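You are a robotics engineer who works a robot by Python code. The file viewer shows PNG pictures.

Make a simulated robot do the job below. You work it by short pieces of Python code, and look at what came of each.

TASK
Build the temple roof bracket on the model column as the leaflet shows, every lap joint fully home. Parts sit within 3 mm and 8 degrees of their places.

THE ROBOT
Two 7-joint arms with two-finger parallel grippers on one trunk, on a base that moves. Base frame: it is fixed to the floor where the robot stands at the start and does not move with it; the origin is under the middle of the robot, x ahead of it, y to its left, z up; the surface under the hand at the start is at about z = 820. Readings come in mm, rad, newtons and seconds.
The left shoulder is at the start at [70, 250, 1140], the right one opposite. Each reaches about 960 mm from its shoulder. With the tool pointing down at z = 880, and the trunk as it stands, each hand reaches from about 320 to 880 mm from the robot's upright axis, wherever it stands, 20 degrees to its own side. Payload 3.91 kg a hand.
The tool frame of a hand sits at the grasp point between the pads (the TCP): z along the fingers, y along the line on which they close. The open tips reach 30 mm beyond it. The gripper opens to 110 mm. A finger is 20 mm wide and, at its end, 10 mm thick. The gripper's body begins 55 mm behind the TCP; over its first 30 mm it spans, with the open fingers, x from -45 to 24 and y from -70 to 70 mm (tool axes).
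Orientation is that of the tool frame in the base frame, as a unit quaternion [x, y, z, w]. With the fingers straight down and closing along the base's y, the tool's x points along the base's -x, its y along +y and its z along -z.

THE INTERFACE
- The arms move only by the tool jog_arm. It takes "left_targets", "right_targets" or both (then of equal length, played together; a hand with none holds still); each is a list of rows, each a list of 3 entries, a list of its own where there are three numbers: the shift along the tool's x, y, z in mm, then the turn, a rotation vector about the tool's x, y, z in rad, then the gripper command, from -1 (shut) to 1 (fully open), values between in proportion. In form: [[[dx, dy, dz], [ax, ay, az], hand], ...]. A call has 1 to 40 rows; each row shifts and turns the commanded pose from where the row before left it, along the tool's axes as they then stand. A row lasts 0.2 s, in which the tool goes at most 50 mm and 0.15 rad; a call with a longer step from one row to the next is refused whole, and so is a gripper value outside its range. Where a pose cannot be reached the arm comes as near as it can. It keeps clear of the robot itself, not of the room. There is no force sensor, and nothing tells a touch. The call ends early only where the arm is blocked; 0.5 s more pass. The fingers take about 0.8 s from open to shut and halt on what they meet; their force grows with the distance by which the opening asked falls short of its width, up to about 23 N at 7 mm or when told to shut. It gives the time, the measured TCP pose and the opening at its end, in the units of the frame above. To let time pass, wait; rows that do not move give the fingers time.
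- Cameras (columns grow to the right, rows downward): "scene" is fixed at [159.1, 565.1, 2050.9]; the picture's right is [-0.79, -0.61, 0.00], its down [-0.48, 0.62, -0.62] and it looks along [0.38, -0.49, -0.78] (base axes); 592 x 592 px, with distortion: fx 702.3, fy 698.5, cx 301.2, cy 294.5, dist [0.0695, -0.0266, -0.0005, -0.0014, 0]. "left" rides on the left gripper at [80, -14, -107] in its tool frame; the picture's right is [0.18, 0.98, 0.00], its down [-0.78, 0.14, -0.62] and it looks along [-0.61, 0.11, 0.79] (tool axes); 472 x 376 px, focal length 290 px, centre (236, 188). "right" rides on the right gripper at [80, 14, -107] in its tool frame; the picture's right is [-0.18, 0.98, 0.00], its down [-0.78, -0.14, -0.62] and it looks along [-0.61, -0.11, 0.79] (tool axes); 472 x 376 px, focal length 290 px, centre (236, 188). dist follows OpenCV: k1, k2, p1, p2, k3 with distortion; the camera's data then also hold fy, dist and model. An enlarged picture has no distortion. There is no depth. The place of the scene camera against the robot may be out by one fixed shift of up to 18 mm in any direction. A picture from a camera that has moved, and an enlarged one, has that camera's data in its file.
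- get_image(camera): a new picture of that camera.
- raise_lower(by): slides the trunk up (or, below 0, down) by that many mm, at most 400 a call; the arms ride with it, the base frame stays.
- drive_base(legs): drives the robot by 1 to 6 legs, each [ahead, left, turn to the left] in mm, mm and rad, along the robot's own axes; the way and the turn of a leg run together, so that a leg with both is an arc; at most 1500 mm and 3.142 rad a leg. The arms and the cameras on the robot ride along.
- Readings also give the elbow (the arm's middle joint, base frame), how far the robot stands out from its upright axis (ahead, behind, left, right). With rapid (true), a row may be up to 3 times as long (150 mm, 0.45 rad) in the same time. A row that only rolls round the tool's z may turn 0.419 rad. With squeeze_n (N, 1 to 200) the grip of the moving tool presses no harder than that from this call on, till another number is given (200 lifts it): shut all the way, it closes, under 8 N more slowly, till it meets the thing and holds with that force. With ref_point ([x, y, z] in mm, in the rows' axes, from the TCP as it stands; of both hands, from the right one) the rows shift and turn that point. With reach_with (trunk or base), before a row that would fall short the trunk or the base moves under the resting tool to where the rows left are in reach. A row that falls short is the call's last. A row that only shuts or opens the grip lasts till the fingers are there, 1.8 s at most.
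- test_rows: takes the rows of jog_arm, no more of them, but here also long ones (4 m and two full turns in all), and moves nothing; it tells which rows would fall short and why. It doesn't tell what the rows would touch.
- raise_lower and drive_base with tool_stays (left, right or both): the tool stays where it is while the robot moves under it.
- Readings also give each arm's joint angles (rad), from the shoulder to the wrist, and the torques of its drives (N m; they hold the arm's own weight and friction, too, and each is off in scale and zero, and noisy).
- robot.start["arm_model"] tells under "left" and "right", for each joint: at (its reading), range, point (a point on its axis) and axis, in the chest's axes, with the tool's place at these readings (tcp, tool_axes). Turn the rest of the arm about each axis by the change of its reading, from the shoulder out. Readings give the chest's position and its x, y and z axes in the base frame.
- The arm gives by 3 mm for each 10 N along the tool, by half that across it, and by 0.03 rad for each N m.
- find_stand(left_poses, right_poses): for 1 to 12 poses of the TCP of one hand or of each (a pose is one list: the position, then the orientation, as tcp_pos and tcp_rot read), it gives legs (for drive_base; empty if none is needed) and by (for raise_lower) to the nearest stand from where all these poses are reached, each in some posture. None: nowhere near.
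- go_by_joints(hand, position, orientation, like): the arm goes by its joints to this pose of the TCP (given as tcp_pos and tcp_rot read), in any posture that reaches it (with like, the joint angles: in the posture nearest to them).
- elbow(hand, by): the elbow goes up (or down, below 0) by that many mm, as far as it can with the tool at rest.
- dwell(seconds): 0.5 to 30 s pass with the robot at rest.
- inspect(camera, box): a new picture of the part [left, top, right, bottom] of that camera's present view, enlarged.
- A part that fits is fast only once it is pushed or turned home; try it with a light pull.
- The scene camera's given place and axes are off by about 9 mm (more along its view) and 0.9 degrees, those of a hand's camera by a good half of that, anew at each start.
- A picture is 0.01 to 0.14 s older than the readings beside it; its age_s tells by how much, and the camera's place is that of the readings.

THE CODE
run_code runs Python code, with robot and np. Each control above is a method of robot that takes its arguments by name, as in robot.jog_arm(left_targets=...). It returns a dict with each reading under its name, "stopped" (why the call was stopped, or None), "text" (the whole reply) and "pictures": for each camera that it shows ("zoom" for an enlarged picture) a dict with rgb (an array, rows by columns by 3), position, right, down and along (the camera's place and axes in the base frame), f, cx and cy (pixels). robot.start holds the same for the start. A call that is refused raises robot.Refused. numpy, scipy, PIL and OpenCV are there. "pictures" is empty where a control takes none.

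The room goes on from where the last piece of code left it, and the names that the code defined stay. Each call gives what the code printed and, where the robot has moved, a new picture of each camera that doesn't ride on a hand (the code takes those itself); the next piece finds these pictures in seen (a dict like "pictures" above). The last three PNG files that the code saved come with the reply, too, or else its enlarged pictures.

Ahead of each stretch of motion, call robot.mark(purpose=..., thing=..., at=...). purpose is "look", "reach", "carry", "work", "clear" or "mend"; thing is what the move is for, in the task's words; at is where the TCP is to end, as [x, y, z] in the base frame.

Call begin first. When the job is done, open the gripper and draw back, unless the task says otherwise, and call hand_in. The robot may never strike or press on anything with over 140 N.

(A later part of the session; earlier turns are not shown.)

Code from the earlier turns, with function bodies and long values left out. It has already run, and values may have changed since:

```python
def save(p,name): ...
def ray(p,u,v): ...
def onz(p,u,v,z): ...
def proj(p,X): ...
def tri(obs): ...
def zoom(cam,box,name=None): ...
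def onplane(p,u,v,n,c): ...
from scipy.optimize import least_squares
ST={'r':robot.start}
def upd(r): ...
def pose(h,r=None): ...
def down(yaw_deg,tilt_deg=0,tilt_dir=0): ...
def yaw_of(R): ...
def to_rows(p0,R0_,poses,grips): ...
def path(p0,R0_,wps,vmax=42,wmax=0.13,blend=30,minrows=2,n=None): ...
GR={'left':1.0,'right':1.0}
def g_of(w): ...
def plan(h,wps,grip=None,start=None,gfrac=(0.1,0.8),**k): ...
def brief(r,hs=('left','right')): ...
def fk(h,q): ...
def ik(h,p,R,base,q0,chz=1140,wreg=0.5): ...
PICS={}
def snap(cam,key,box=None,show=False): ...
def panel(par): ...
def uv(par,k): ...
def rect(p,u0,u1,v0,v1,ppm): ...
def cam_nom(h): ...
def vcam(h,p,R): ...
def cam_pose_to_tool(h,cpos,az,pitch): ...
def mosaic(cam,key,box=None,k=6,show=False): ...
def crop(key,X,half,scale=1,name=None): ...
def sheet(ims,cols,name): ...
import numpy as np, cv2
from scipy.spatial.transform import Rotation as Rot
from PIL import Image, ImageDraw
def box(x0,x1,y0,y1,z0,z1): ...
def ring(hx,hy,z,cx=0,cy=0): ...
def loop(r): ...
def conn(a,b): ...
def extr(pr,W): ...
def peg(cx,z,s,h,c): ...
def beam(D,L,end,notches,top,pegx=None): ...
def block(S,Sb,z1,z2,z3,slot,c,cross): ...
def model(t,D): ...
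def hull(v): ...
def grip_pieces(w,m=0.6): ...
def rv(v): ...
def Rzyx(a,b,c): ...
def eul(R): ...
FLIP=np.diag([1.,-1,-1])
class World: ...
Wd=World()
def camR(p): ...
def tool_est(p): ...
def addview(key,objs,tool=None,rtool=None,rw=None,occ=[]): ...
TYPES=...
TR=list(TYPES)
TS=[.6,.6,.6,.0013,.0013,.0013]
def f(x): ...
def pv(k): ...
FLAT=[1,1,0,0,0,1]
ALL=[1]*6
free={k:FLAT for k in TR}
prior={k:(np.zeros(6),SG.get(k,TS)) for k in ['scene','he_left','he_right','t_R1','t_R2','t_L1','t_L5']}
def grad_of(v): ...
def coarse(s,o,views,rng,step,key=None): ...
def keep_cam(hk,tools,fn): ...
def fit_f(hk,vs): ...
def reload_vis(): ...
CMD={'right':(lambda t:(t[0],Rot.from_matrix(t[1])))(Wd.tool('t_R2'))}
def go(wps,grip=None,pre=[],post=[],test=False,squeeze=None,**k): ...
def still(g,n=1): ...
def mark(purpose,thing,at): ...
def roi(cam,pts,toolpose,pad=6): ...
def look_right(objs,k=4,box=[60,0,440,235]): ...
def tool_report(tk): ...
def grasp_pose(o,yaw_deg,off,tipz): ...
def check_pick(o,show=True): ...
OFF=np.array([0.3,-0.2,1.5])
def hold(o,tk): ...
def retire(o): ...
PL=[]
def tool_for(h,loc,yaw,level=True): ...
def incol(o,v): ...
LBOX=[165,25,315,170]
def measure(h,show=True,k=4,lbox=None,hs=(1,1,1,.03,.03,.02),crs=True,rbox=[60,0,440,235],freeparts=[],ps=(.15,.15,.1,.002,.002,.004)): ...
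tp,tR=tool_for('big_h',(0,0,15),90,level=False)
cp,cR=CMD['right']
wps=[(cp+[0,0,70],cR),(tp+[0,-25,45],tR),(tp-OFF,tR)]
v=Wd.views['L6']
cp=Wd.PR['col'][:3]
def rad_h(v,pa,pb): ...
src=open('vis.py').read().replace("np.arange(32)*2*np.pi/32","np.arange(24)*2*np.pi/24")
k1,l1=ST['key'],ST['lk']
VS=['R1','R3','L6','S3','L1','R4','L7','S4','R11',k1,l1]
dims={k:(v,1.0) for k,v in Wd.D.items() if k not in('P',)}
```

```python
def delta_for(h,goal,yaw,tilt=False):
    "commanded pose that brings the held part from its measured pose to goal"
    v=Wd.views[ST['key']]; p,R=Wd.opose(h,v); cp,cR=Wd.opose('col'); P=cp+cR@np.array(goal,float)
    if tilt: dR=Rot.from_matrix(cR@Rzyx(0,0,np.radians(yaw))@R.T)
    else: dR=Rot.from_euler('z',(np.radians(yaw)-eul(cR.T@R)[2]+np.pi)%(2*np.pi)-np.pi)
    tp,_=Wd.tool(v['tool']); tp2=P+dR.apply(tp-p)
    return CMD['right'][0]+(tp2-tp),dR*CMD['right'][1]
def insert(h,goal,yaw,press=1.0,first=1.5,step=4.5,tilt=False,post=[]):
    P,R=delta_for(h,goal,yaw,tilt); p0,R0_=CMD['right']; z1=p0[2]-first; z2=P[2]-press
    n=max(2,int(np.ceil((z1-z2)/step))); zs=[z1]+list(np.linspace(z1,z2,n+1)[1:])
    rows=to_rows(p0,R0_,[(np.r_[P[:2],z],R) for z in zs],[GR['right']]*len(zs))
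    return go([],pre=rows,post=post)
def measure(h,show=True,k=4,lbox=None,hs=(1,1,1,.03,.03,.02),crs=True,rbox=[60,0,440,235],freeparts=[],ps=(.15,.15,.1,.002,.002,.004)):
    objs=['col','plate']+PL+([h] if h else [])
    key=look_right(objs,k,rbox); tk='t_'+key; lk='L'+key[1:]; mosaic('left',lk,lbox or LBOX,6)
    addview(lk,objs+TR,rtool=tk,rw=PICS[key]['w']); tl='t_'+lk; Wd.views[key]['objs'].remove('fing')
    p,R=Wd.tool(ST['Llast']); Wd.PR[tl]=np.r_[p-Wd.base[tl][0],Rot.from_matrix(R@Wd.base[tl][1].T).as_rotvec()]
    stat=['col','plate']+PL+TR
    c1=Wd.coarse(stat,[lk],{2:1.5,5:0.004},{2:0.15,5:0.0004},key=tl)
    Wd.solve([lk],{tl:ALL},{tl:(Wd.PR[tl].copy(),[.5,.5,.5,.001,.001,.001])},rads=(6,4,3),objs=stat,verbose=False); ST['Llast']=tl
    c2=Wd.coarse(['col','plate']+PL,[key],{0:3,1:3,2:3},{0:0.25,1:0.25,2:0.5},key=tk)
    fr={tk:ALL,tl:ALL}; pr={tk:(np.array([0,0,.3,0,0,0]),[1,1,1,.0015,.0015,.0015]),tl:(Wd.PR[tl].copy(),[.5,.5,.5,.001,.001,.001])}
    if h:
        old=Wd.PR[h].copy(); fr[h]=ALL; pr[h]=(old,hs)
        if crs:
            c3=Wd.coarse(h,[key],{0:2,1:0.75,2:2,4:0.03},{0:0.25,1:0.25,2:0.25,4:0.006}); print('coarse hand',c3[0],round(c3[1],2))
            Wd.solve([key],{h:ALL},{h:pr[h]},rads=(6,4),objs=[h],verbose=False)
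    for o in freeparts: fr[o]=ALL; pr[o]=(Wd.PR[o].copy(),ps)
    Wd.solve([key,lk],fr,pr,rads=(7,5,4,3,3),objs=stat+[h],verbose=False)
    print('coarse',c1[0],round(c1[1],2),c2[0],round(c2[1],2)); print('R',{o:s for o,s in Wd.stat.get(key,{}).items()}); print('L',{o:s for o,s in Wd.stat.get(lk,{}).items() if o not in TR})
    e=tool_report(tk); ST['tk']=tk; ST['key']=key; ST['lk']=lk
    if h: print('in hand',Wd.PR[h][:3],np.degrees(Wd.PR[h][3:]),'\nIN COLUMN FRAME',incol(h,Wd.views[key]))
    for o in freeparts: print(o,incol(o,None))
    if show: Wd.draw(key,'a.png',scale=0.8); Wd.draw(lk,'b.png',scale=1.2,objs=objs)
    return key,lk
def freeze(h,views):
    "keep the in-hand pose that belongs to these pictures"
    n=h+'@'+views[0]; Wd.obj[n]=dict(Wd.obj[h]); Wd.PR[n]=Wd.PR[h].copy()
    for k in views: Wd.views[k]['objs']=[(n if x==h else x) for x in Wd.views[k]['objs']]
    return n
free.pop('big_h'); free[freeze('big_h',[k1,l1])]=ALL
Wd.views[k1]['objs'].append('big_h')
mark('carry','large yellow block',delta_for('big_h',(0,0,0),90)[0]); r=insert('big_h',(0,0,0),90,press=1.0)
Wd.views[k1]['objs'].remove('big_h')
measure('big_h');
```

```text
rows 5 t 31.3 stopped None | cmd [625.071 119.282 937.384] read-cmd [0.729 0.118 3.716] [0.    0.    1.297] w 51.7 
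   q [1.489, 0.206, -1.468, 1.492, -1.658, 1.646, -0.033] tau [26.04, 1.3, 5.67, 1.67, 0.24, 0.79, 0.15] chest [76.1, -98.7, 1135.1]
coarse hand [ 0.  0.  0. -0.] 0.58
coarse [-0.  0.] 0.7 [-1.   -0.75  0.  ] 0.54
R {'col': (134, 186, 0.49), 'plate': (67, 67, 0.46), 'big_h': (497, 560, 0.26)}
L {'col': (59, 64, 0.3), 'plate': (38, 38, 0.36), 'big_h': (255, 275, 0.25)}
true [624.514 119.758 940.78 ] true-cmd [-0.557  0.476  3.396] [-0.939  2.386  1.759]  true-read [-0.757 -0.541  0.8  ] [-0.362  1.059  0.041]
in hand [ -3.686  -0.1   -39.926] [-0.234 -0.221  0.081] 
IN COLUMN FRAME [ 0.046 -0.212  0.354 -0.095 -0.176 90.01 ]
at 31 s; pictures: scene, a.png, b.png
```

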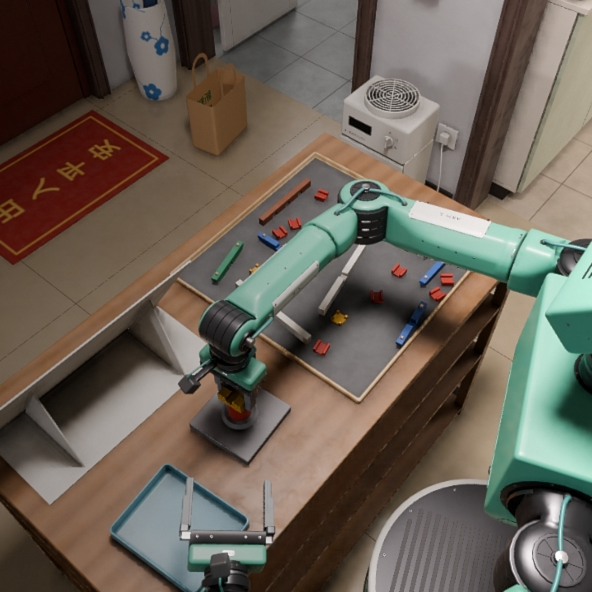

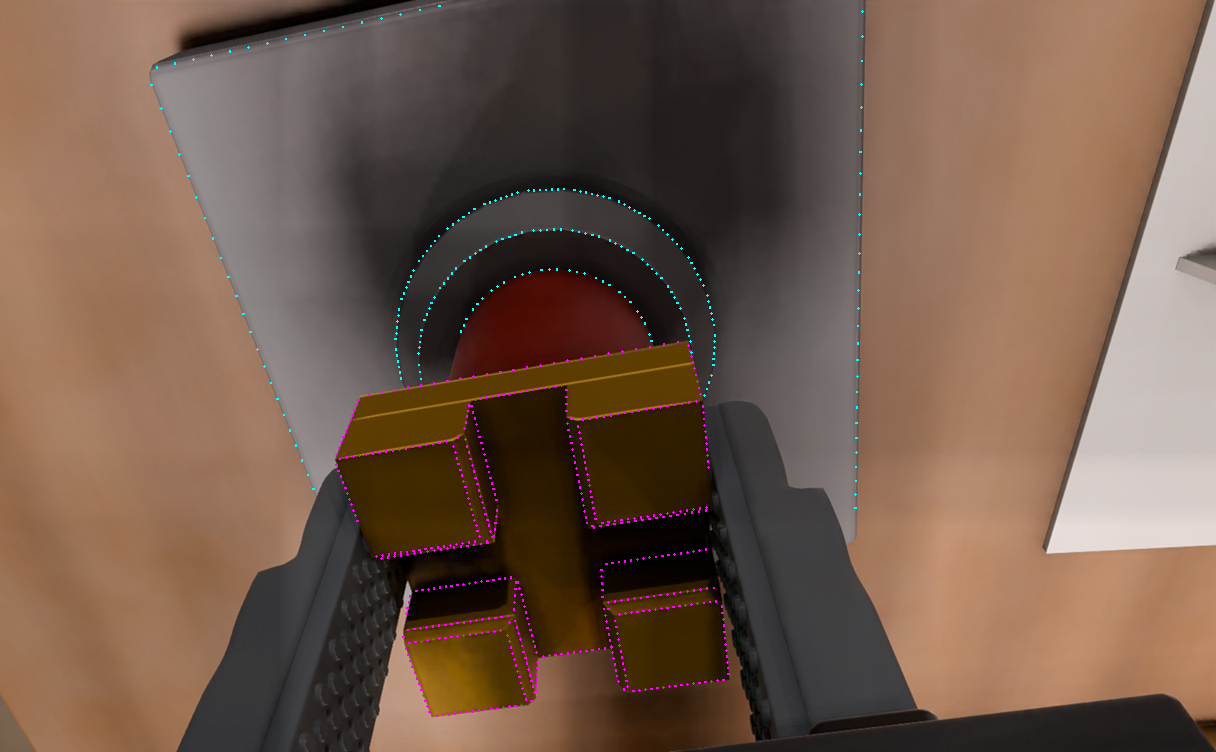

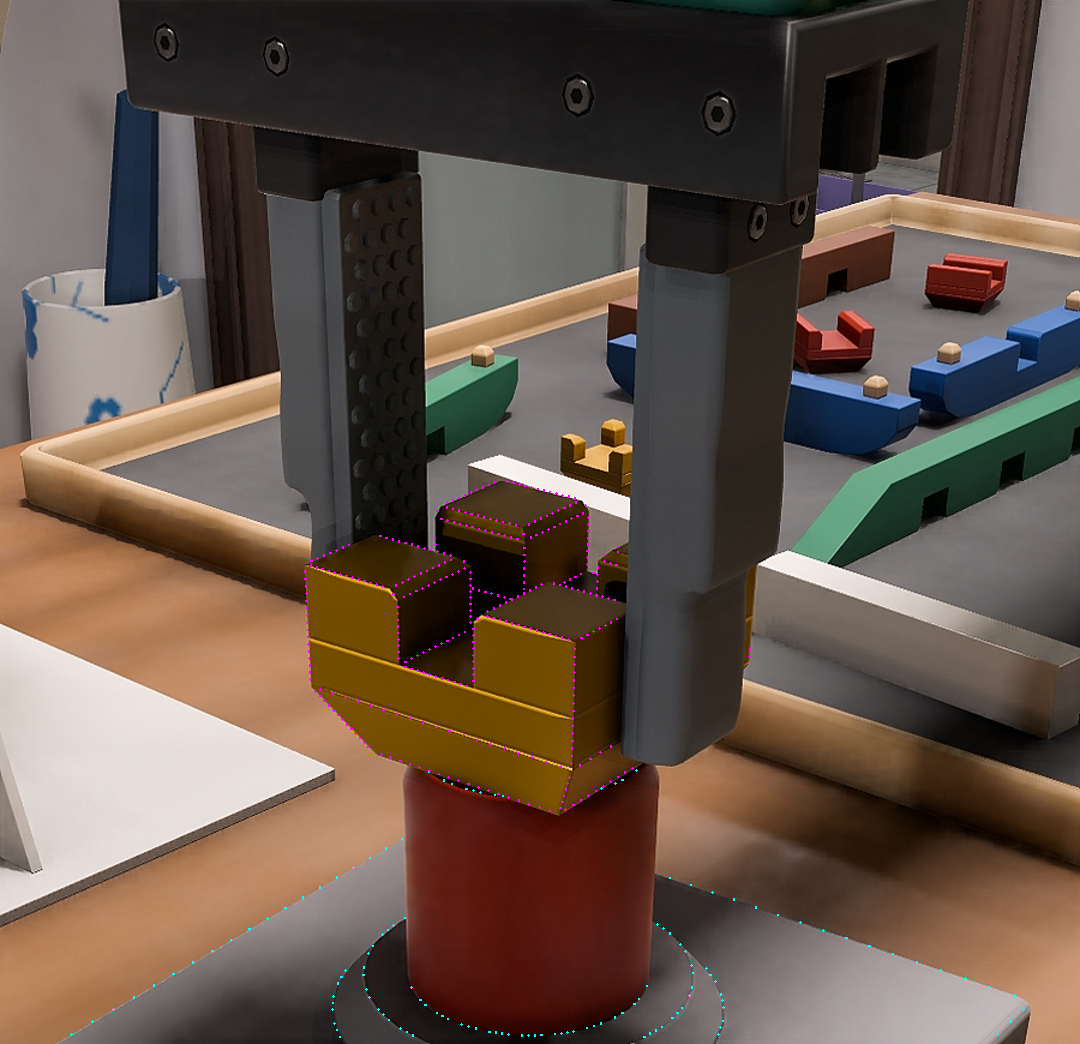

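```python
def dz(*steps,g=None):
    g=GR['right'] if g is None else g; R=CMD['right'][1]
    return [[[float(x) for x in R.inv().apply([0,0,s])],[0,0,0],float(g)] for s in steps]
def log_meas(h,**k):
    key,lk=measure(h,**k); 
    if h:
        n=h+'@'+key; Wd.obj[n]=dict(Wd.obj[h]); Wd.PR[n]=Wd.PR[h].copy()
    return key,lk
mark('work','large yellow block',CMD['right'][0]+OFF)
r=go([],pre=dz(-1.6,-1.6)); log_meas('big_h',show=False,crs=False)
r=go([],pre=dz(3,3)); log_meas('big_h',show=False,crs=False);
```

```text
rows 2 t 31.9 stopped None | cmd [625.071 119.282 934.184] read-cmd [0.629 0.118 6.816] [0.    0.    1.297] w 51.7 
   q [1.489, 0.204, -1.468, 1.492, -1.658, 1.646, -0.033] tau [22.93, -0.36, 4.08, 1.02, 0.28, 0.09, 0.13] chest [74.7, -98.4, 1133.9]
coarse [-0.15  0.  ] 0.69 [-0.75 -0.5   0.5 ] 0.54
R {'col': (136, 186, 0.46), 'plate': (67, 67, 0.48), 'big_h': (490, 560, 0.26)}
L {'col': (59, 64, 0.35), 'plate': (38, 38, 0.29), 'big_h': (261, 278, 0.22)}
true [624.452 119.754 940.777] true-cmd [-0.62   0.472  6.593] [-0.882  1.31   1.769]  true-read [-0.693 -0.571  0.882] [0.132 0.401 0.044]
in hand [ -3.696  -0.111 -39.936] [-0.242 -0.218  0.081] 
IN COLUMN FRAME [ 0.038 -0.221  0.341 -0.164 -0.172 90.011]
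rows 2 t 32.5 stopped None | cmd [625.071 119.282 940.184] read-cmd [0.429 0.218 0.916] [0.    0.    1.297] w 51.7 
   q [1.491, 0.204, -1.468, 1.492, -1.656, 1.648, -0.031] tau [29.56, 0.26, 7.45, 1.5, 0.23, 0.16, 0.15] chest [75.7, -99.0, 1134.8]
coarse [-0.3  0. ] 0.69 [-0.5  -0.75  0.5 ] 0.54
R {'col': (136, 186, 0.47), 'plate': (67, 67, 0.49), 'big_h': (496, 560, 0.25)}
L {'col': (59, 64, 0.26), 'plate': (38, 38, 0.38), 'big_h': (259, 278, 0.22)}
true [624.467 119.776 940.791] true-cmd [-0.605  0.494  0.607] [-1.764  1.97   1.563]  true-read [-0.534 -0.667  0.868] [-0.152  0.315 -0.072]
in hand [ -3.708  -0.116 -39.935] [-0.254 -0.197  0.083] 
IN COLUMN FRAME [ 0.03  -0.247  0.359 -0.135 -0.103 90.   ]
at 33 s; pictures: scene, 452_zoom.png, 453_zoom.png, 454_zoom.png
```

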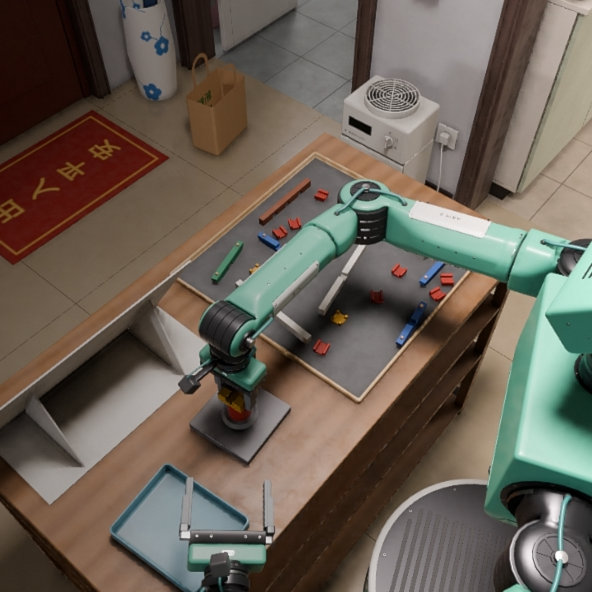

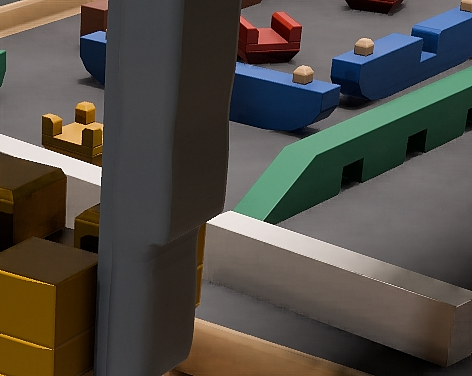

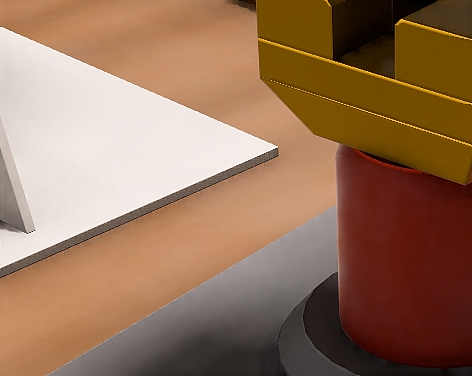

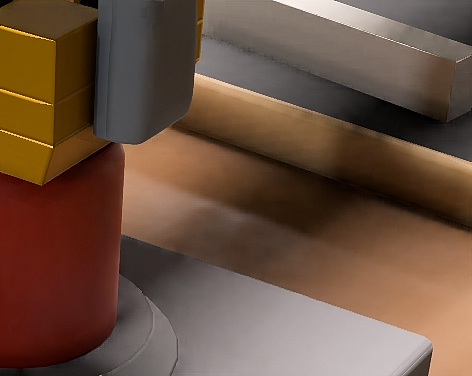

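```python
r=go([],pre=dz(2.0)); log_meas('big_h',show=False,crs=False); Image.new('RGB',(8,8)).save('a.png')
```

```text
rows 1 t 33.0 stopped None | cmd [625.071 119.282 942.184] read-cmd [ 0.029  2.518 -0.684] [-1.456  1.372  1.297] w 51.7 
   q [1.492, 0.202, -1.468, 1.492, -1.655, 1.649, -0.031] tau [30.9, -0.57, 8.15, 1.8, 0.1, 0.1, 0.15] chest [75.7, -99.0, 1135.0]
coarse [0.3 0. ] 0.69 [-0.5  -1.75 -0.5 ] 0.54
R {'col': (138, 187, 0.48), 'plate': (67, 67, 0.36), 'big_h': (498, 560, 0.26)}
L {'col': (58, 65, 0.33), 'plate': (38, 38, 0.31), 'big_h': (257, 279, 0.27)}
true [624.133 120.227 941.724] true-cmd [-0.938  0.945 -0.46 ] [-1.983  2.701  1.58 ]  true-read [-0.415 -1.775  0.016] [0.409 0.39  0.347]
in hand [ -3.706  -0.102 -39.933] [-0.236 -0.204  0.083] 
IN COLUMN FRAME [-0.318  0.219  1.295 -0.074 -0.1   90.001]
at 33 s; pictures: scene, a.png
```

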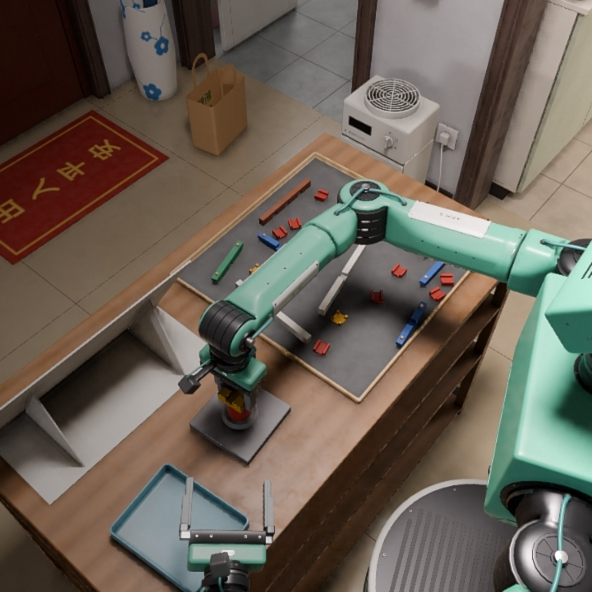

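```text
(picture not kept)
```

```python
def placed(o,h):
    "part o is now on the column, where the hand last held it"
    d=incol(h,Wd.views[ST['key']]); Wd.obj[o]=dict(type=TYPES[o],par='col'); Wd.PR[o]=np.r_[d[:3],0,0,np.radians(d[5])]; PL.append(o)
def top_z():
    z=Wd.PR['col'][2]+11
    for o in PL: z=max(z,Wd.opose(o)[0][2]+Wd.mod(Wd.obj[o]['type'])[0][...,2].max())
    return z
def slerp_yaw(y0,y1,f): return down(y0+(y1-y0)*f)
def cur_yaw(ref=90):
    y=yaw_of(CMD['right'][1]); return ref+(y-ref+180)%360-180
YAW={'y':93.6}
def to_pick(o,yaw,off,tipz,width,thing,release=None,test=False,placed_thing=None):
    gp,gR=grasp_pose(o,yaw,off,tipz); hov=np.r_[gp[:2],Wd.PR['floor'][0]+36+30]-OFF
    p0,R0_=CMD['right']; y0=cur_yaw(YAW['y']); zc=max(top_z()+30+22,p0[2]+25)
    up=np.r_[p0[:2],zc+8]; d=hov[:2]-p0[:2]; L=np.linalg.norm(d); u=d/L
    w2=np.r_[p0[:2]+u*min(170,0.45*L),zc+8]; w3=np.r_[hov[:2]-u*12,hov[2]+32]
    wps=[(up,R0_),(w2,slerp_yaw(y0,yaw,0.35)),(w3,slerp_yaw(y0,yaw,0.97)),(hov,gR)]
    if test: return go(wps,test=True,blend=22)
    if release:
        mark('clear',placed_thing,up); go([],pre=still(g_of(release)))
    mark('reach',thing,gp)
    r=go(wps,grip=g_of(width),gfrac=(0.25,0.7),blend=22); YAW['y']=yaw; ST['pick']=(o,yaw,off,tipz,thing)
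    return r
mark('carry','large yellow block',CMD['right'][0]-[0,0,2])
r=go([],pre=to_rows(*CMD['right'],[(CMD['right'][0]+[0.2,-0.15,-2.2],CMD['right'][1]),(CMD['right'][0]+[0.2,-0.15,-4.4],CMD['right'][1])],[-1,-1]))
log_meas('big_h',show=False,crs=False); placed('big','big_h')
y=np.degrees(Wd.PR['blue1'][5])+180
to_pick('blue1',y,39,5,26,'first short blue arm',test=True)
assert Wd.PR['big'][2]<0.6
r=to_pick('blue1',y,39,5,26,'first short blue arm',release=64,placed_thing='large yellow block')
key,e=check_pick('blue1')
```

```text
rows 2 t 33.5 stopped None | cmd [625.271 119.132 937.784] read-cmd [-2.471  1.568  3.216] [0.    0.    1.297] w 51.7 
   q [1.491, 0.204, -1.468, 1.494, -1.658, 1.646, -0.031] tau [27.86, -0.02, 6.87, 0.89, 0.18, 0.09, 0.07] chest [75.6, -99.0, 1135.1]
coarse [0.15 0.  ] 0.69 [ 0.5 -0.5 -0.5] 0.54
R {'col': (140, 186, 0.54), 'plate': (65, 66, 0.61), 'big_h': (497, 560, 0.24)}
L {'col': (58, 64, 0.3), 'plate': (38, 38, 0.36), 'big_h': (258, 278, 0.27)}
true [624.072 120.009 941.145] true-cmd [-1.2    0.877  3.361] [-0.974  1.275  1.227]  true-read [ 0.691 -0.388  0.015] [-0.252  0.986  0.701]
in hand [ -3.714  -0.081 -39.953] [-0.211 -0.204  0.086] 
IN COLUMN FRAME [-0.357  0.035  0.692 -0.135 -0.153 89.985]
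17 every row is in reach
Traceback (most recent call last):
  File "code37", line 29, in <module>
    assert Wd.PR['big'][2]<0.6
           ^^^^^^^^^^^^^^^^^^^
AssertionError
at 34 s; pictures: scene, 496_zoom.png, 497_zoom.png, 498_zoom.png
```

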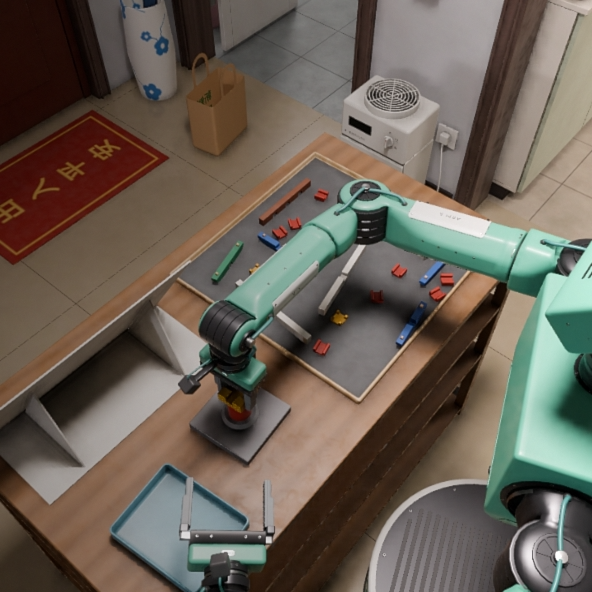

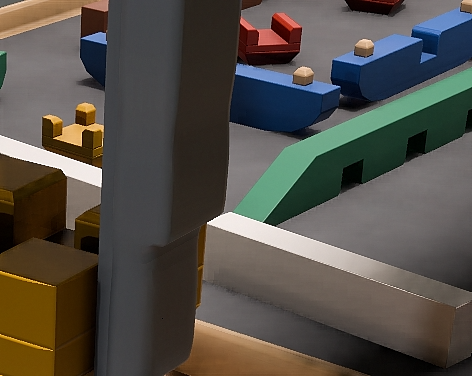

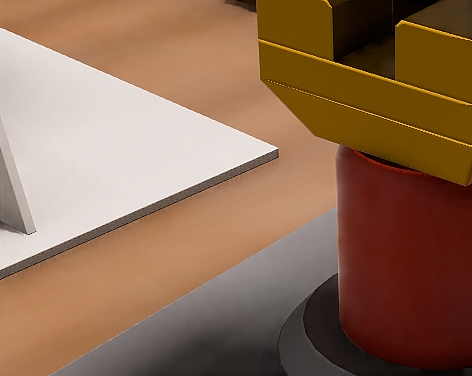

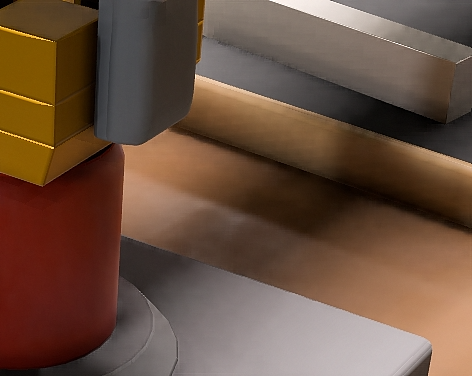

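```python
mark('clear','large yellow block',CMD['right'][0]+[0,0,50]); go([],pre=still(g_of(64)))
measure(None,freeparts=['big'],ps=(.5,.5,.5,.003,.003,.01));
```

```text
rows 1 t 34.3 stopped None | cmd [625.271 119.132 937.784] read-cmd [-1.771  1.568  0.516] [0.    0.    1.297] w 64.4 
   q [1.489, 0.204, -1.471, 1.494, -1.658, 1.644, -0.031] tau [30.49, 0.08, 7.99, 0.68, 0.06, 0.01, 0.09] chest [75.5, -99.0, 1135.0]
coarse [-0. -0.] 0.69 [ 0. -2.  1.] 0.57
R {'col': (138, 189, 0.53), 'plate': (64, 64, 0.64), 'big': (540, 594, 0.24)}
L {'col': (56, 62, 0.29), 'plate': (38, 38, 0.39), 'big': (291, 317, 0.25)}
true [623.801 119.061 938.849] true-cmd [-1.471 -0.071  1.065] [-2.312  2.1    1.653]  true-read [ 0.099 -2.159  0.796] [-1.159  0.81   0.485]
big [-0.334 -0.138  0.409 -0.032 -0.083 90.002]
at 34 s; pictures: scene, a.png, b.png
```

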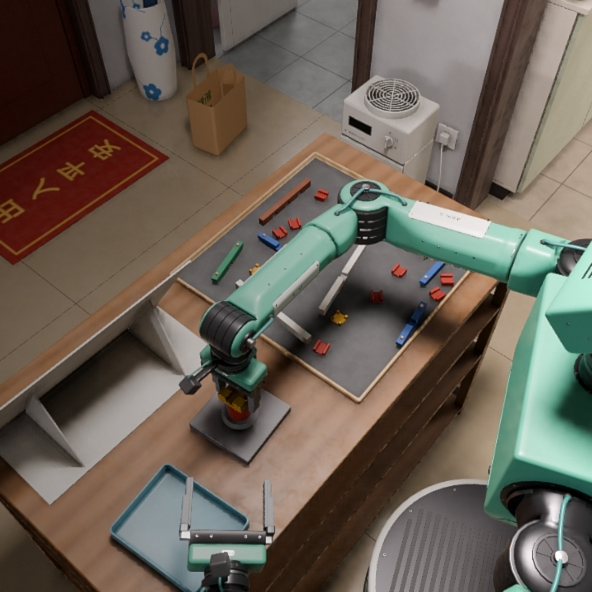

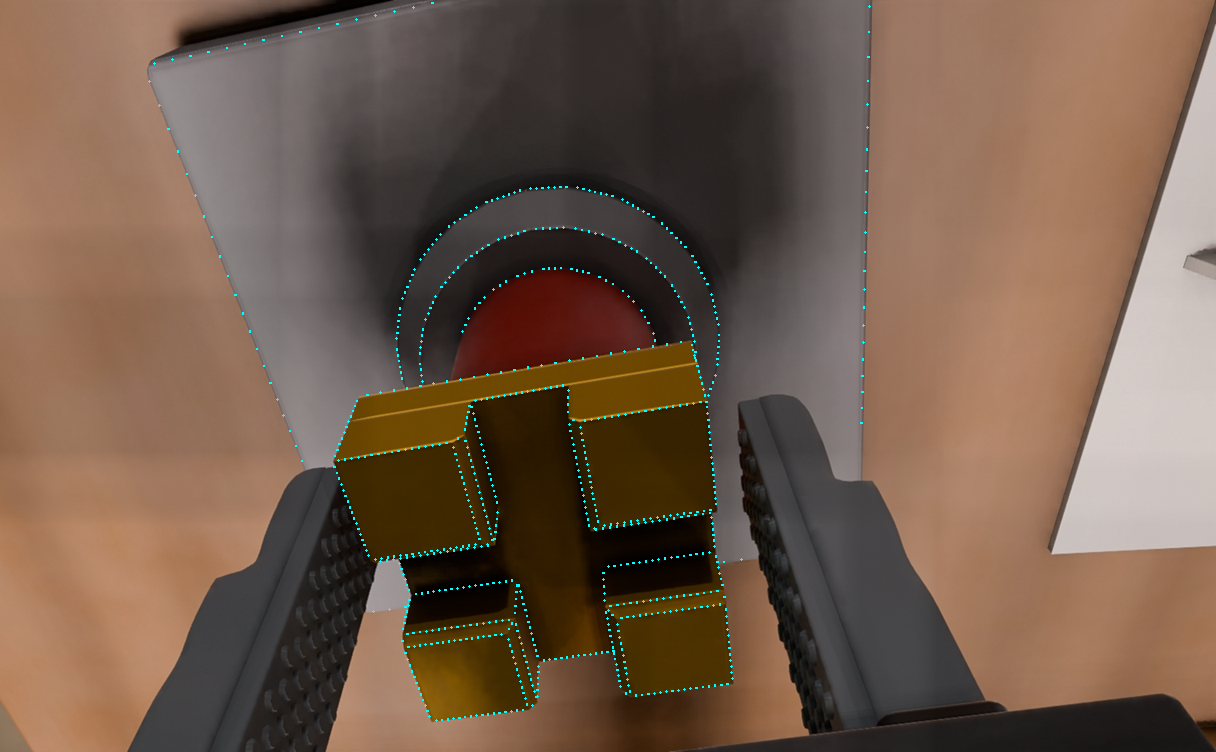

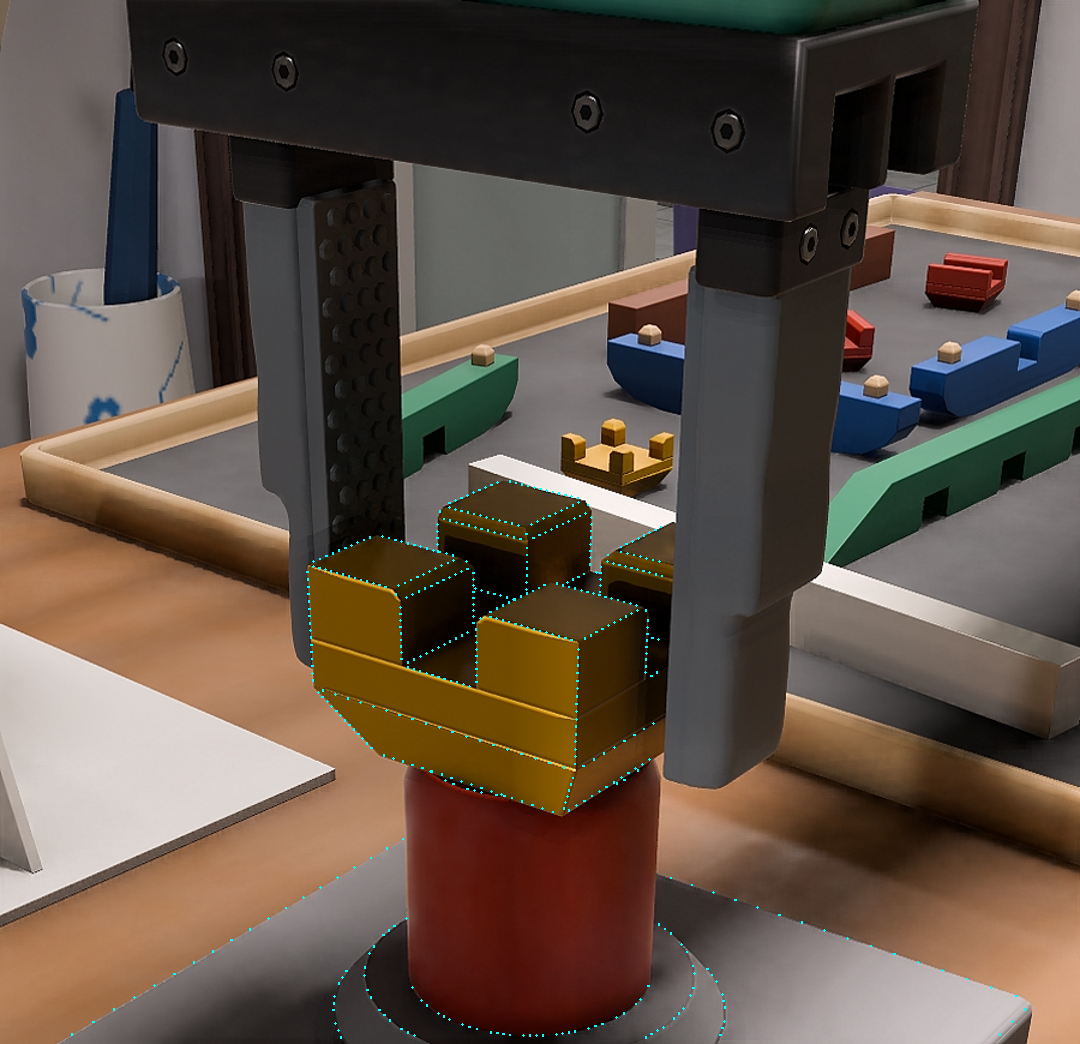

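```python
Wd.PR['big'][3:5]=0; Wd.PR['big'][2]=0.38
y=np.degrees(Wd.PR['blue1'][5])+180
r=to_pick('blue1',y,39,5,26,'first short blue arm')
key,e=check_pick('blue1')
```

```text
rows 17 t 38.7 stopped None | cmd [ 789.522 -404.054  891.214] read-cmd [-1.722  1.254  0.586] [0.    0.    5.643] w 25.5 
   q [1.326, 1.204, -1.384, 1.559, -1.658, 1.524, -0.916] tau [21.03, 4.37, 7.88, 0.92, -0.06, 0.09, 0.17] chest [77.9, -100.9, 1136.3]
coarse (array([ 0.25, -1.  ,  0.5 ]), np.float64(0.6444907970340482))
R20 {'brown': (75, 80, 0.16), 'blue1': (193, 264, 0.4), 'ang': (98, 112, 0.43), 'white1': (6, 6, 1.01), 'white2': (37, 38, 0.58), 'redA': (126, 211, 0.37), 'redB': (60, 121, 0.66)}
part shift [ 0.064 -0.01   0.     0.     0.    -0.   ]
true [ 788.208 -403.083  891.731] true-cmd [-1.314  0.971  0.517] [-0.484  0.956  5.682]  true-read [ 0.334 -1.095  0.349] [1.611 1.136 0.915]
at 39 s; pictures: scene, a.png
```

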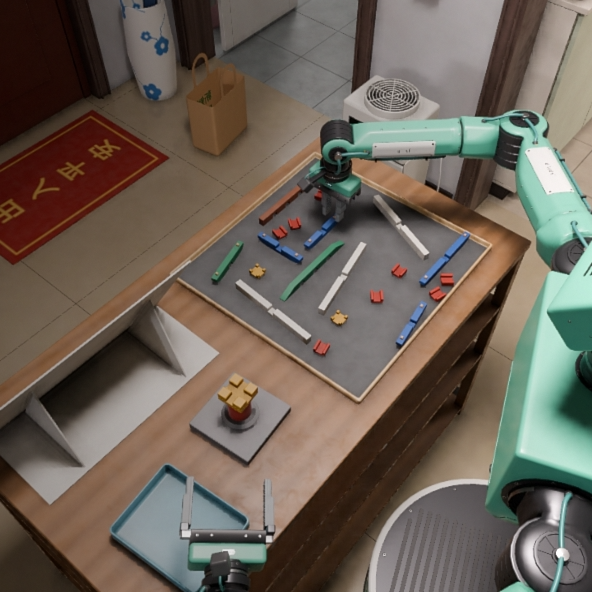

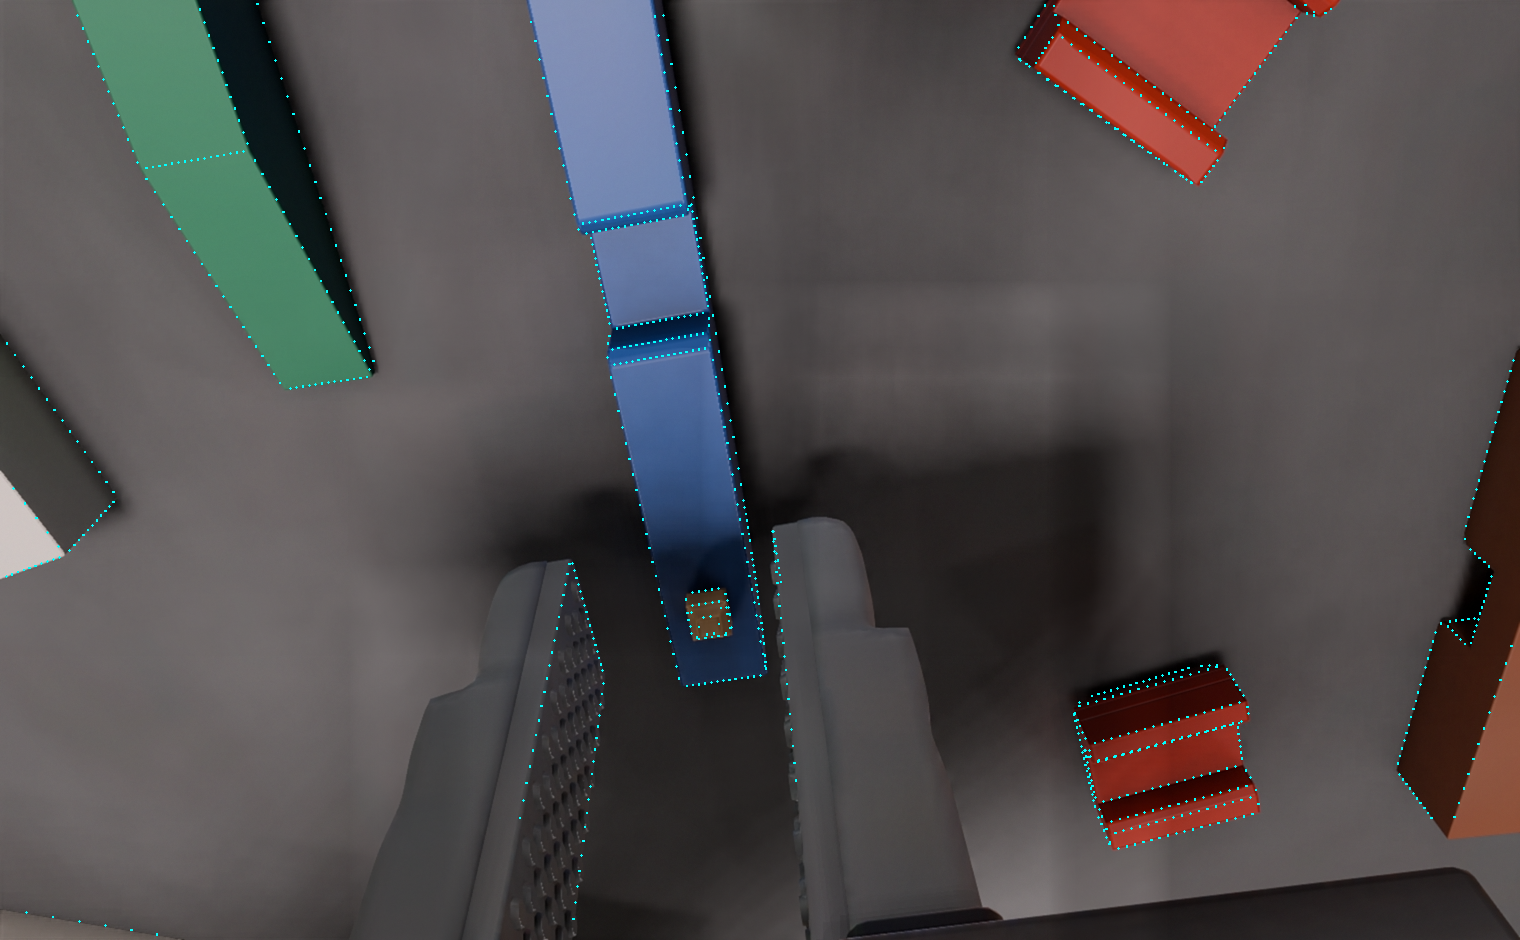

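```python
OFFC=np.array([-0.7,0.5,1.5])
WID=dict(red=26,yel=26)
def grab(e):
    o,yaw,off,tipz,thing=ST['pick']; t=TYPES[o]; per=90 if t=='yel' else 180
    yaw=yaw+(np.degrees(Wd.PR[o][5])-yaw+45)%90-45
    gp,gR=grasp_pose(o,yaw,off,tipz); mark('reach',thing,gp)
    r=go([(gp-e[0],Rot.from_rotvec([0,0,-0.5*e[1][2]])*gR)],vmax=15,post=still(-1))
    w=r['right_gripper_width']; assert abs(w-WID.get(t,14))<2.5,w
    h=o+'_h'; rel=round(((np.degrees(Wd.PR[o][5])-yaw)%per)/90)*90%per
    Wd.obj[h]=dict(type=t,par='hand'); Wd.PR[h]=np.array([off,0,-30-tipz,0,0,np.radians(rel)],float); retire(o); ST['held']=(o,h,thing)
    return h
def carry(goal,yaw_c,hover_z,tool_yaw,test=False,lift=60):
    o,h,thing=ST['held']; tp,tR=tool_for(h,(goal[0],goal[1],hover_z),yaw_c,level=False); tp=tp-OFFC
    assert abs((yaw_of(tR)-tool_yaw+180)%360-180)<10,(yaw_of(tR),tool_yaw)
    y1=tool_yaw+(yaw_of(tR)-tool_yaw+180)%360-180
    p0,R0_=CMD['right']; y0=cur_yaw(YAW['y']); zc=max(top_z()+20-Wd.PR[h][2],tp[2]+22)
    d=tp[:2]-p0[:2]; L=np.linalg.norm(d); u=d/L; back=min(175,0.5*L)
    wps=[(p0+[0,0,lift],R0_),(np.r_[tp[:2]-u*back,zc+8],slerp_yaw(y0,y1,0.75)),(np.r_[tp[:2],zc+4],tR),(tp,tR)]
    if test: return go(wps,test=True,blend=24)
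    mark('carry',thing,tp+OFFC-[0,0,hover_z-goal[2]]); r=go(wps,blend=24); YAW['y']=y1; return r
h=grab(e)
goal=(-0.3,-0.1,21.0)
carry(goal,90,37.5,93.6,test=True); r=carry(goal,90,37.5,93.6)
log_meas(h,freeparts=['big']);
```

```text
rows 5 t 40.4 stopped None | cmd [ 791.19  -405.235  861.197] read-cmd [-0.49   0.535 -0.197] [ 1.413  1.416 -2.608] w 12.8 
   q [1.279, 1.192, -1.396, 1.532, -1.674, 1.47, -0.92] tau [20.7, 5.4, 7.99, 0.9, 0.0, -0.01, 0.1] chest [77.9, -100.9, 1136.3]
16 every row is in reach
rows 16 t 44.7 stopped None | cmd [627.53   76.713 971.503] read-cmd [ 0.27  -2.513  0.597] [ 0.177 -5.656  1.126] w 12.8 
   q [1.518, 0.311, -1.429, 1.606, -1.621, 1.698, -0.028] tau [29.02, 0.05, 8.44, 0.76, 0.06, 0.08, 0.14] chest [76.4, -98.6, 1135.6]
coarse hand [ 1.     0.     1.    -0.006] 0.61
coarse [-0.15  0.  ] 0.68 [-0.25 -0.25  0.5 ] 0.59
R {'col': (25, 33, 0.73), 'plate': (69, 69, 0.71), 'big': (357, 384, 0.25), 'blue1_h': (218, 247, 0.5)}
L {'col': (54, 63, 0.33), 'plate': (38, 38, 0.39), 'big': (266, 286, 0.35), 'blue1_h': (160, 178, 0.59)}
true [627.845  75.596 972.422] true-cmd [ 0.316 -1.117  0.919] [-3.454 -4.64   0.16 ]  true-read [-0.123 -0.106  0.906] [-1.23   0.244  0.01 ]
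in hand [ 39.561   0.095 -35.198] [-0.342  0.178  0.207] 
IN COLUMN FRAME [ 0.667 -1.348 36.573 -0.594  0.393 90.215]
big [-0.231 -0.164  0.342 -0.071 -0.052 89.949]
at 45 s; pictures: scene, a.png, b.png
```

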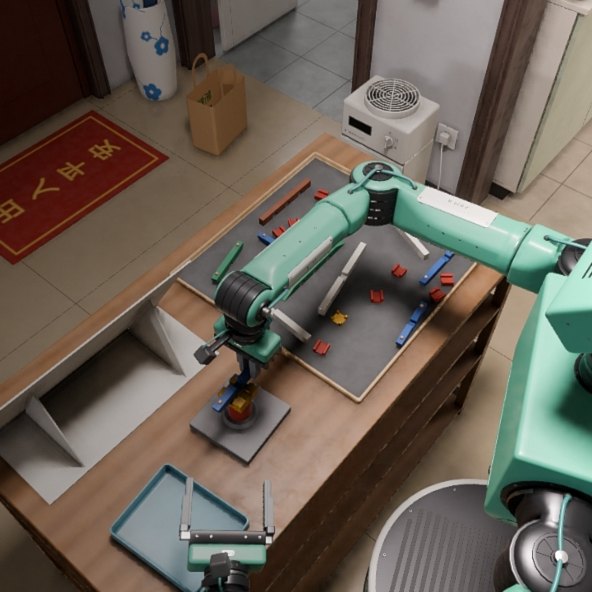

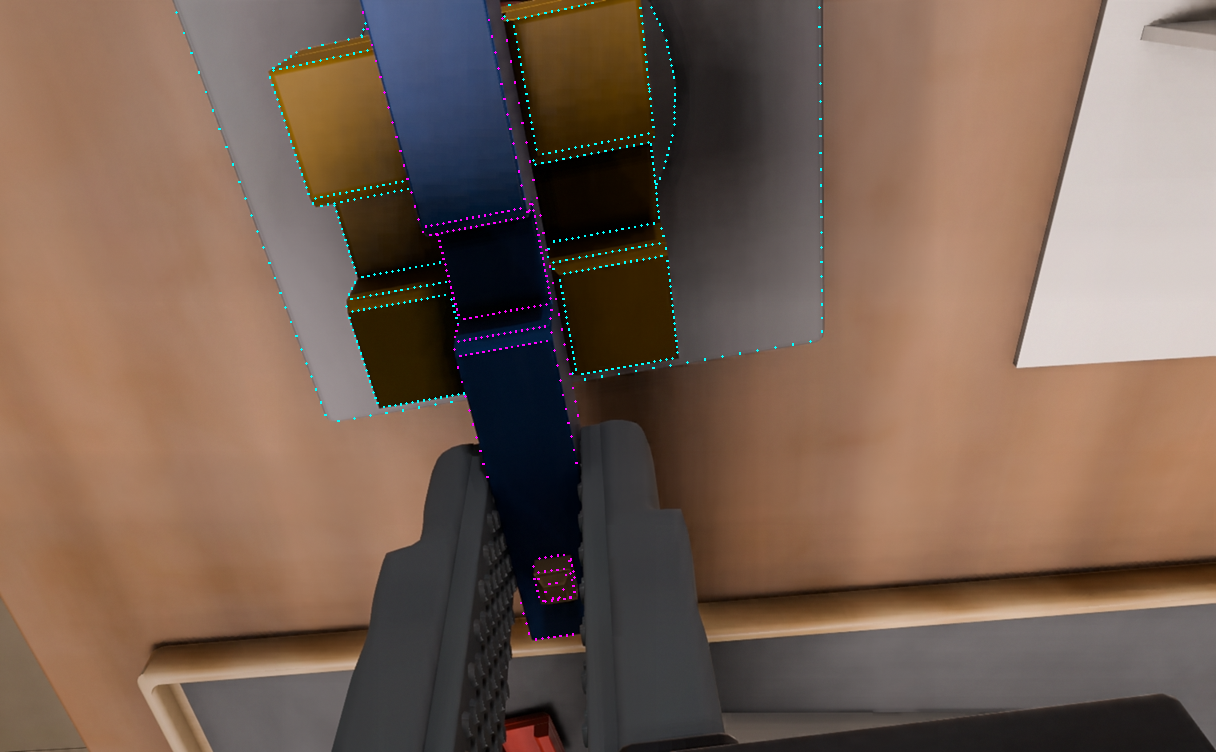

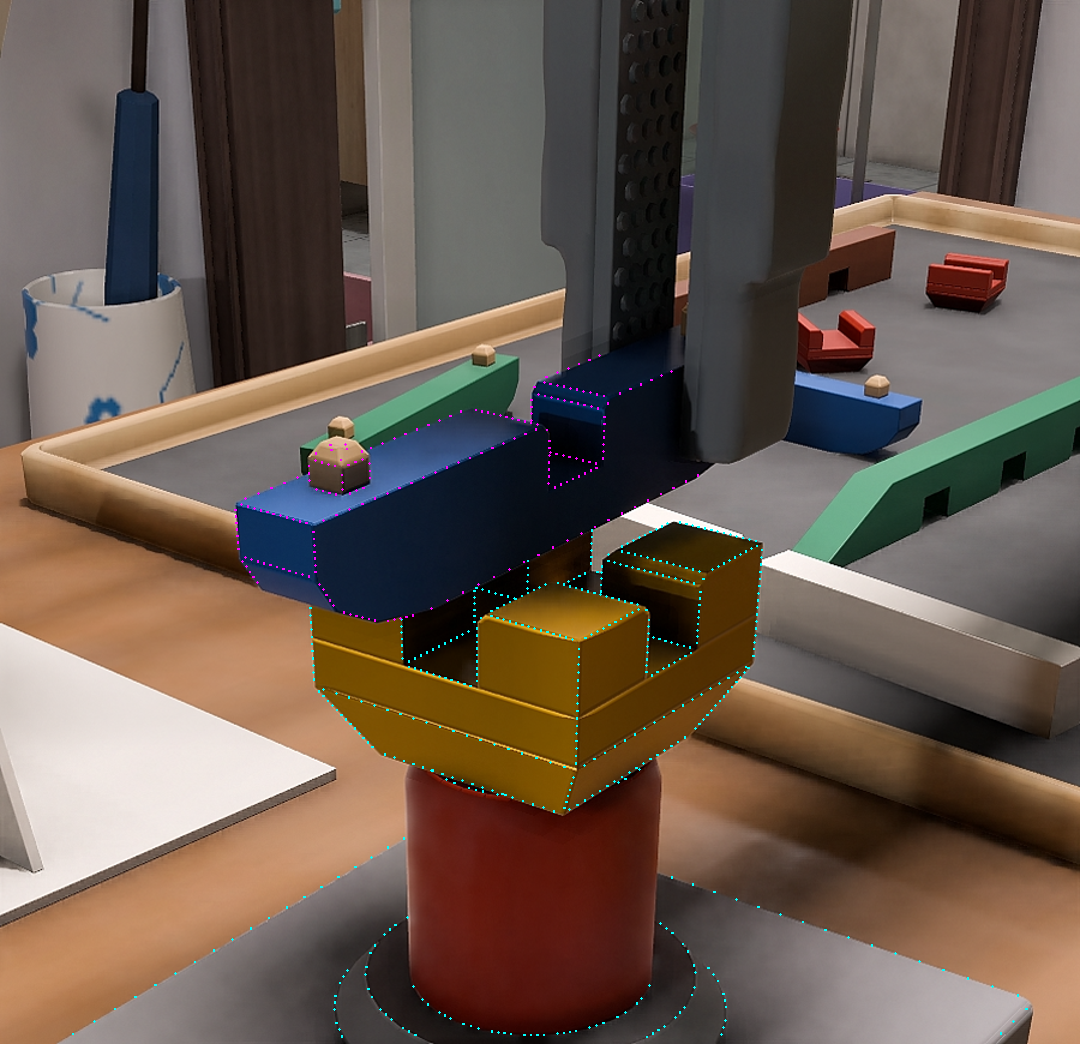

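```python
src=open('vis.py').read()
src=src.replace("O=s.obj[o]; E=s.mod(O['type'],v.get('w',0))[0]; p,R","O=s.obj[o]; E=s.edges(o,v); p,R").replace("E=s.mod(s.obj[m['o']]['type'],v.get('w',0))[0]","E=s.edges(m['o'],v)")
src=src.replace("    def planes(s,t):","""    def edges(s,o,v):
        E=s.mod(s.obj[o]['type'],v.get('w',0))[0]
        if s.obj[o].get('par')=='floor':
            E=E.copy(); E[...,2]=np.maximum(E[...,2],s.D['clip'])
        return E
    def planes(s,t):""")
open('vis.py','w').write(src); reload_vis()
c0=0.45; Wd.D['clip']=c0
for k in ['H','NDb','gt','b2','b3','b4','z1','z2','z3','Bz1','Bz2','Bz3']: Wd.D[k]+=c0
Wd.PR['floor'][0]-=c0
for k in list(Wd.PR):
    if k in Wd.obj and Wd.obj[k].get('par') in('hand','col') and k!='plate': Wd.PR[k][2]-=c0
k2,l2=ST['key'],ST['lk']
VS+=['R20',k2,l2]
for k in ['t_R20','t_'+k2,'t_'+l2]: free[k]=ALL; prior[k]=(np.zeros(6),TS)
free['blue1_h']=ALL; free['big']=[1,1,1,0,0,1]; Wd.PR['big'][3:5]=0
dims={k:(v,1.0) for k,v in Wd.D.items() if k not in('P',)}; dims['fo']=(1.0,0.3); dims['fw']=(20,0.3)
Wd.solve(VS,free,prior,dims,rads=(5,4,3,3),inner=2,verbose=False)
print(Wd.stat[k2],{k:s for k,s in Wd.stat[l2].items() if k not in TR},{k:round(v,2) for k,v in Wd.D.items()})
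for k in ['he_right','he_left']: print(k,Wd.PR[k][:3],Wd.PR[k][3:]*1000)
print(Wd.PR['floor'],Wd.PR['col'],Wd.PR['blue1_h']); print(incol('blue1_h',Wd.views[k2]),incol('big',None)); tool_report('t_'+k2)
Wd.draw(l2,'b.png',crop=(170,260,660,700),scale=3,objs=['big','blue1_h']);
```

```text
{'col': (24, 33, 0.39), 'plate': (67, 69, 0.5), 'big': (359, 384, 0.25), 'blue1_h': (218, 245, 0.22)} {'col': (54, 63, 0.27), 'plate': (38, 38, 0.3), 'big': (251, 270, 0.26), 'blue1_h': (157, 178, 0.42)} {'W': 13.91, 'H': 19.91, 'NW': 14.64, 'ND': 10.08, 'ch': 1.51, 'P': 48, 'PL': 81.91, 'LA': 123.73, 'LL': 191.75, 'LW': 215.66, 'LB': 179.39, 'LG': 219.44, 'gt': 2.93, 'gs': 33.95, 'a1': 22.64, 'a2': 13.43, 'b2': 2.12, 'a3': 3.91, 'b3': 6.71, 'b4': 12.54, 'ps': 6.01, 'ph': 5.52, 'pc': 1.49, 'S': 26.01, 'Sb': 19.34, 'z1': 6.36, 'z2': 10.1, 'z3': 17.11, 'slot': 14.79, 'yslot': 14.73, 'BS': 51.95, 'BSb': 37.35, 'Bz1': 12.58, 'Bz2': 20.99, 'Bz3': 33.03, 'Bslot': 14.63, 'cs': 12.0, 'chh': 10.39, 'cc': 1.01, 'cr': 19.97, 'pz': 59.15, 'pS': 138.52, 'pt': 16.0, 'fw': 19.6, 'fo': 0.78, 'NDb': 10.43, 'r1': 22.08, 'h1': 44.07, 'r2': 30.1, 'r3': 36.04, 'h3': 50.8, 'clip': 0.49}
he_right [0.654 3.101 1.061] [ 3.16   0.187 -1.433]
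he_left [-9.187  3.654  4.416] [ 1.325 12.54  -0.519]
[826.185] [624.698 116.199 900.37    0.      0.      0.063] [ 39.453   0.121 -35.569  -0.004   0.006   0.004]
[ 0.81  -1.575 36.124 -0.458  0.529 90.243] [-0.12  -0.4   -0.181  0.    -0.    89.935]
true [628.049  75.423 972.199] true-cmd [ 0.52  -1.29   0.696] [-3.195 -3.869 -0.133]  true-read [ 0.081 -0.279  0.682] [-0.969  1.014 -0.283]
at 45 s; pictures: b.png
```

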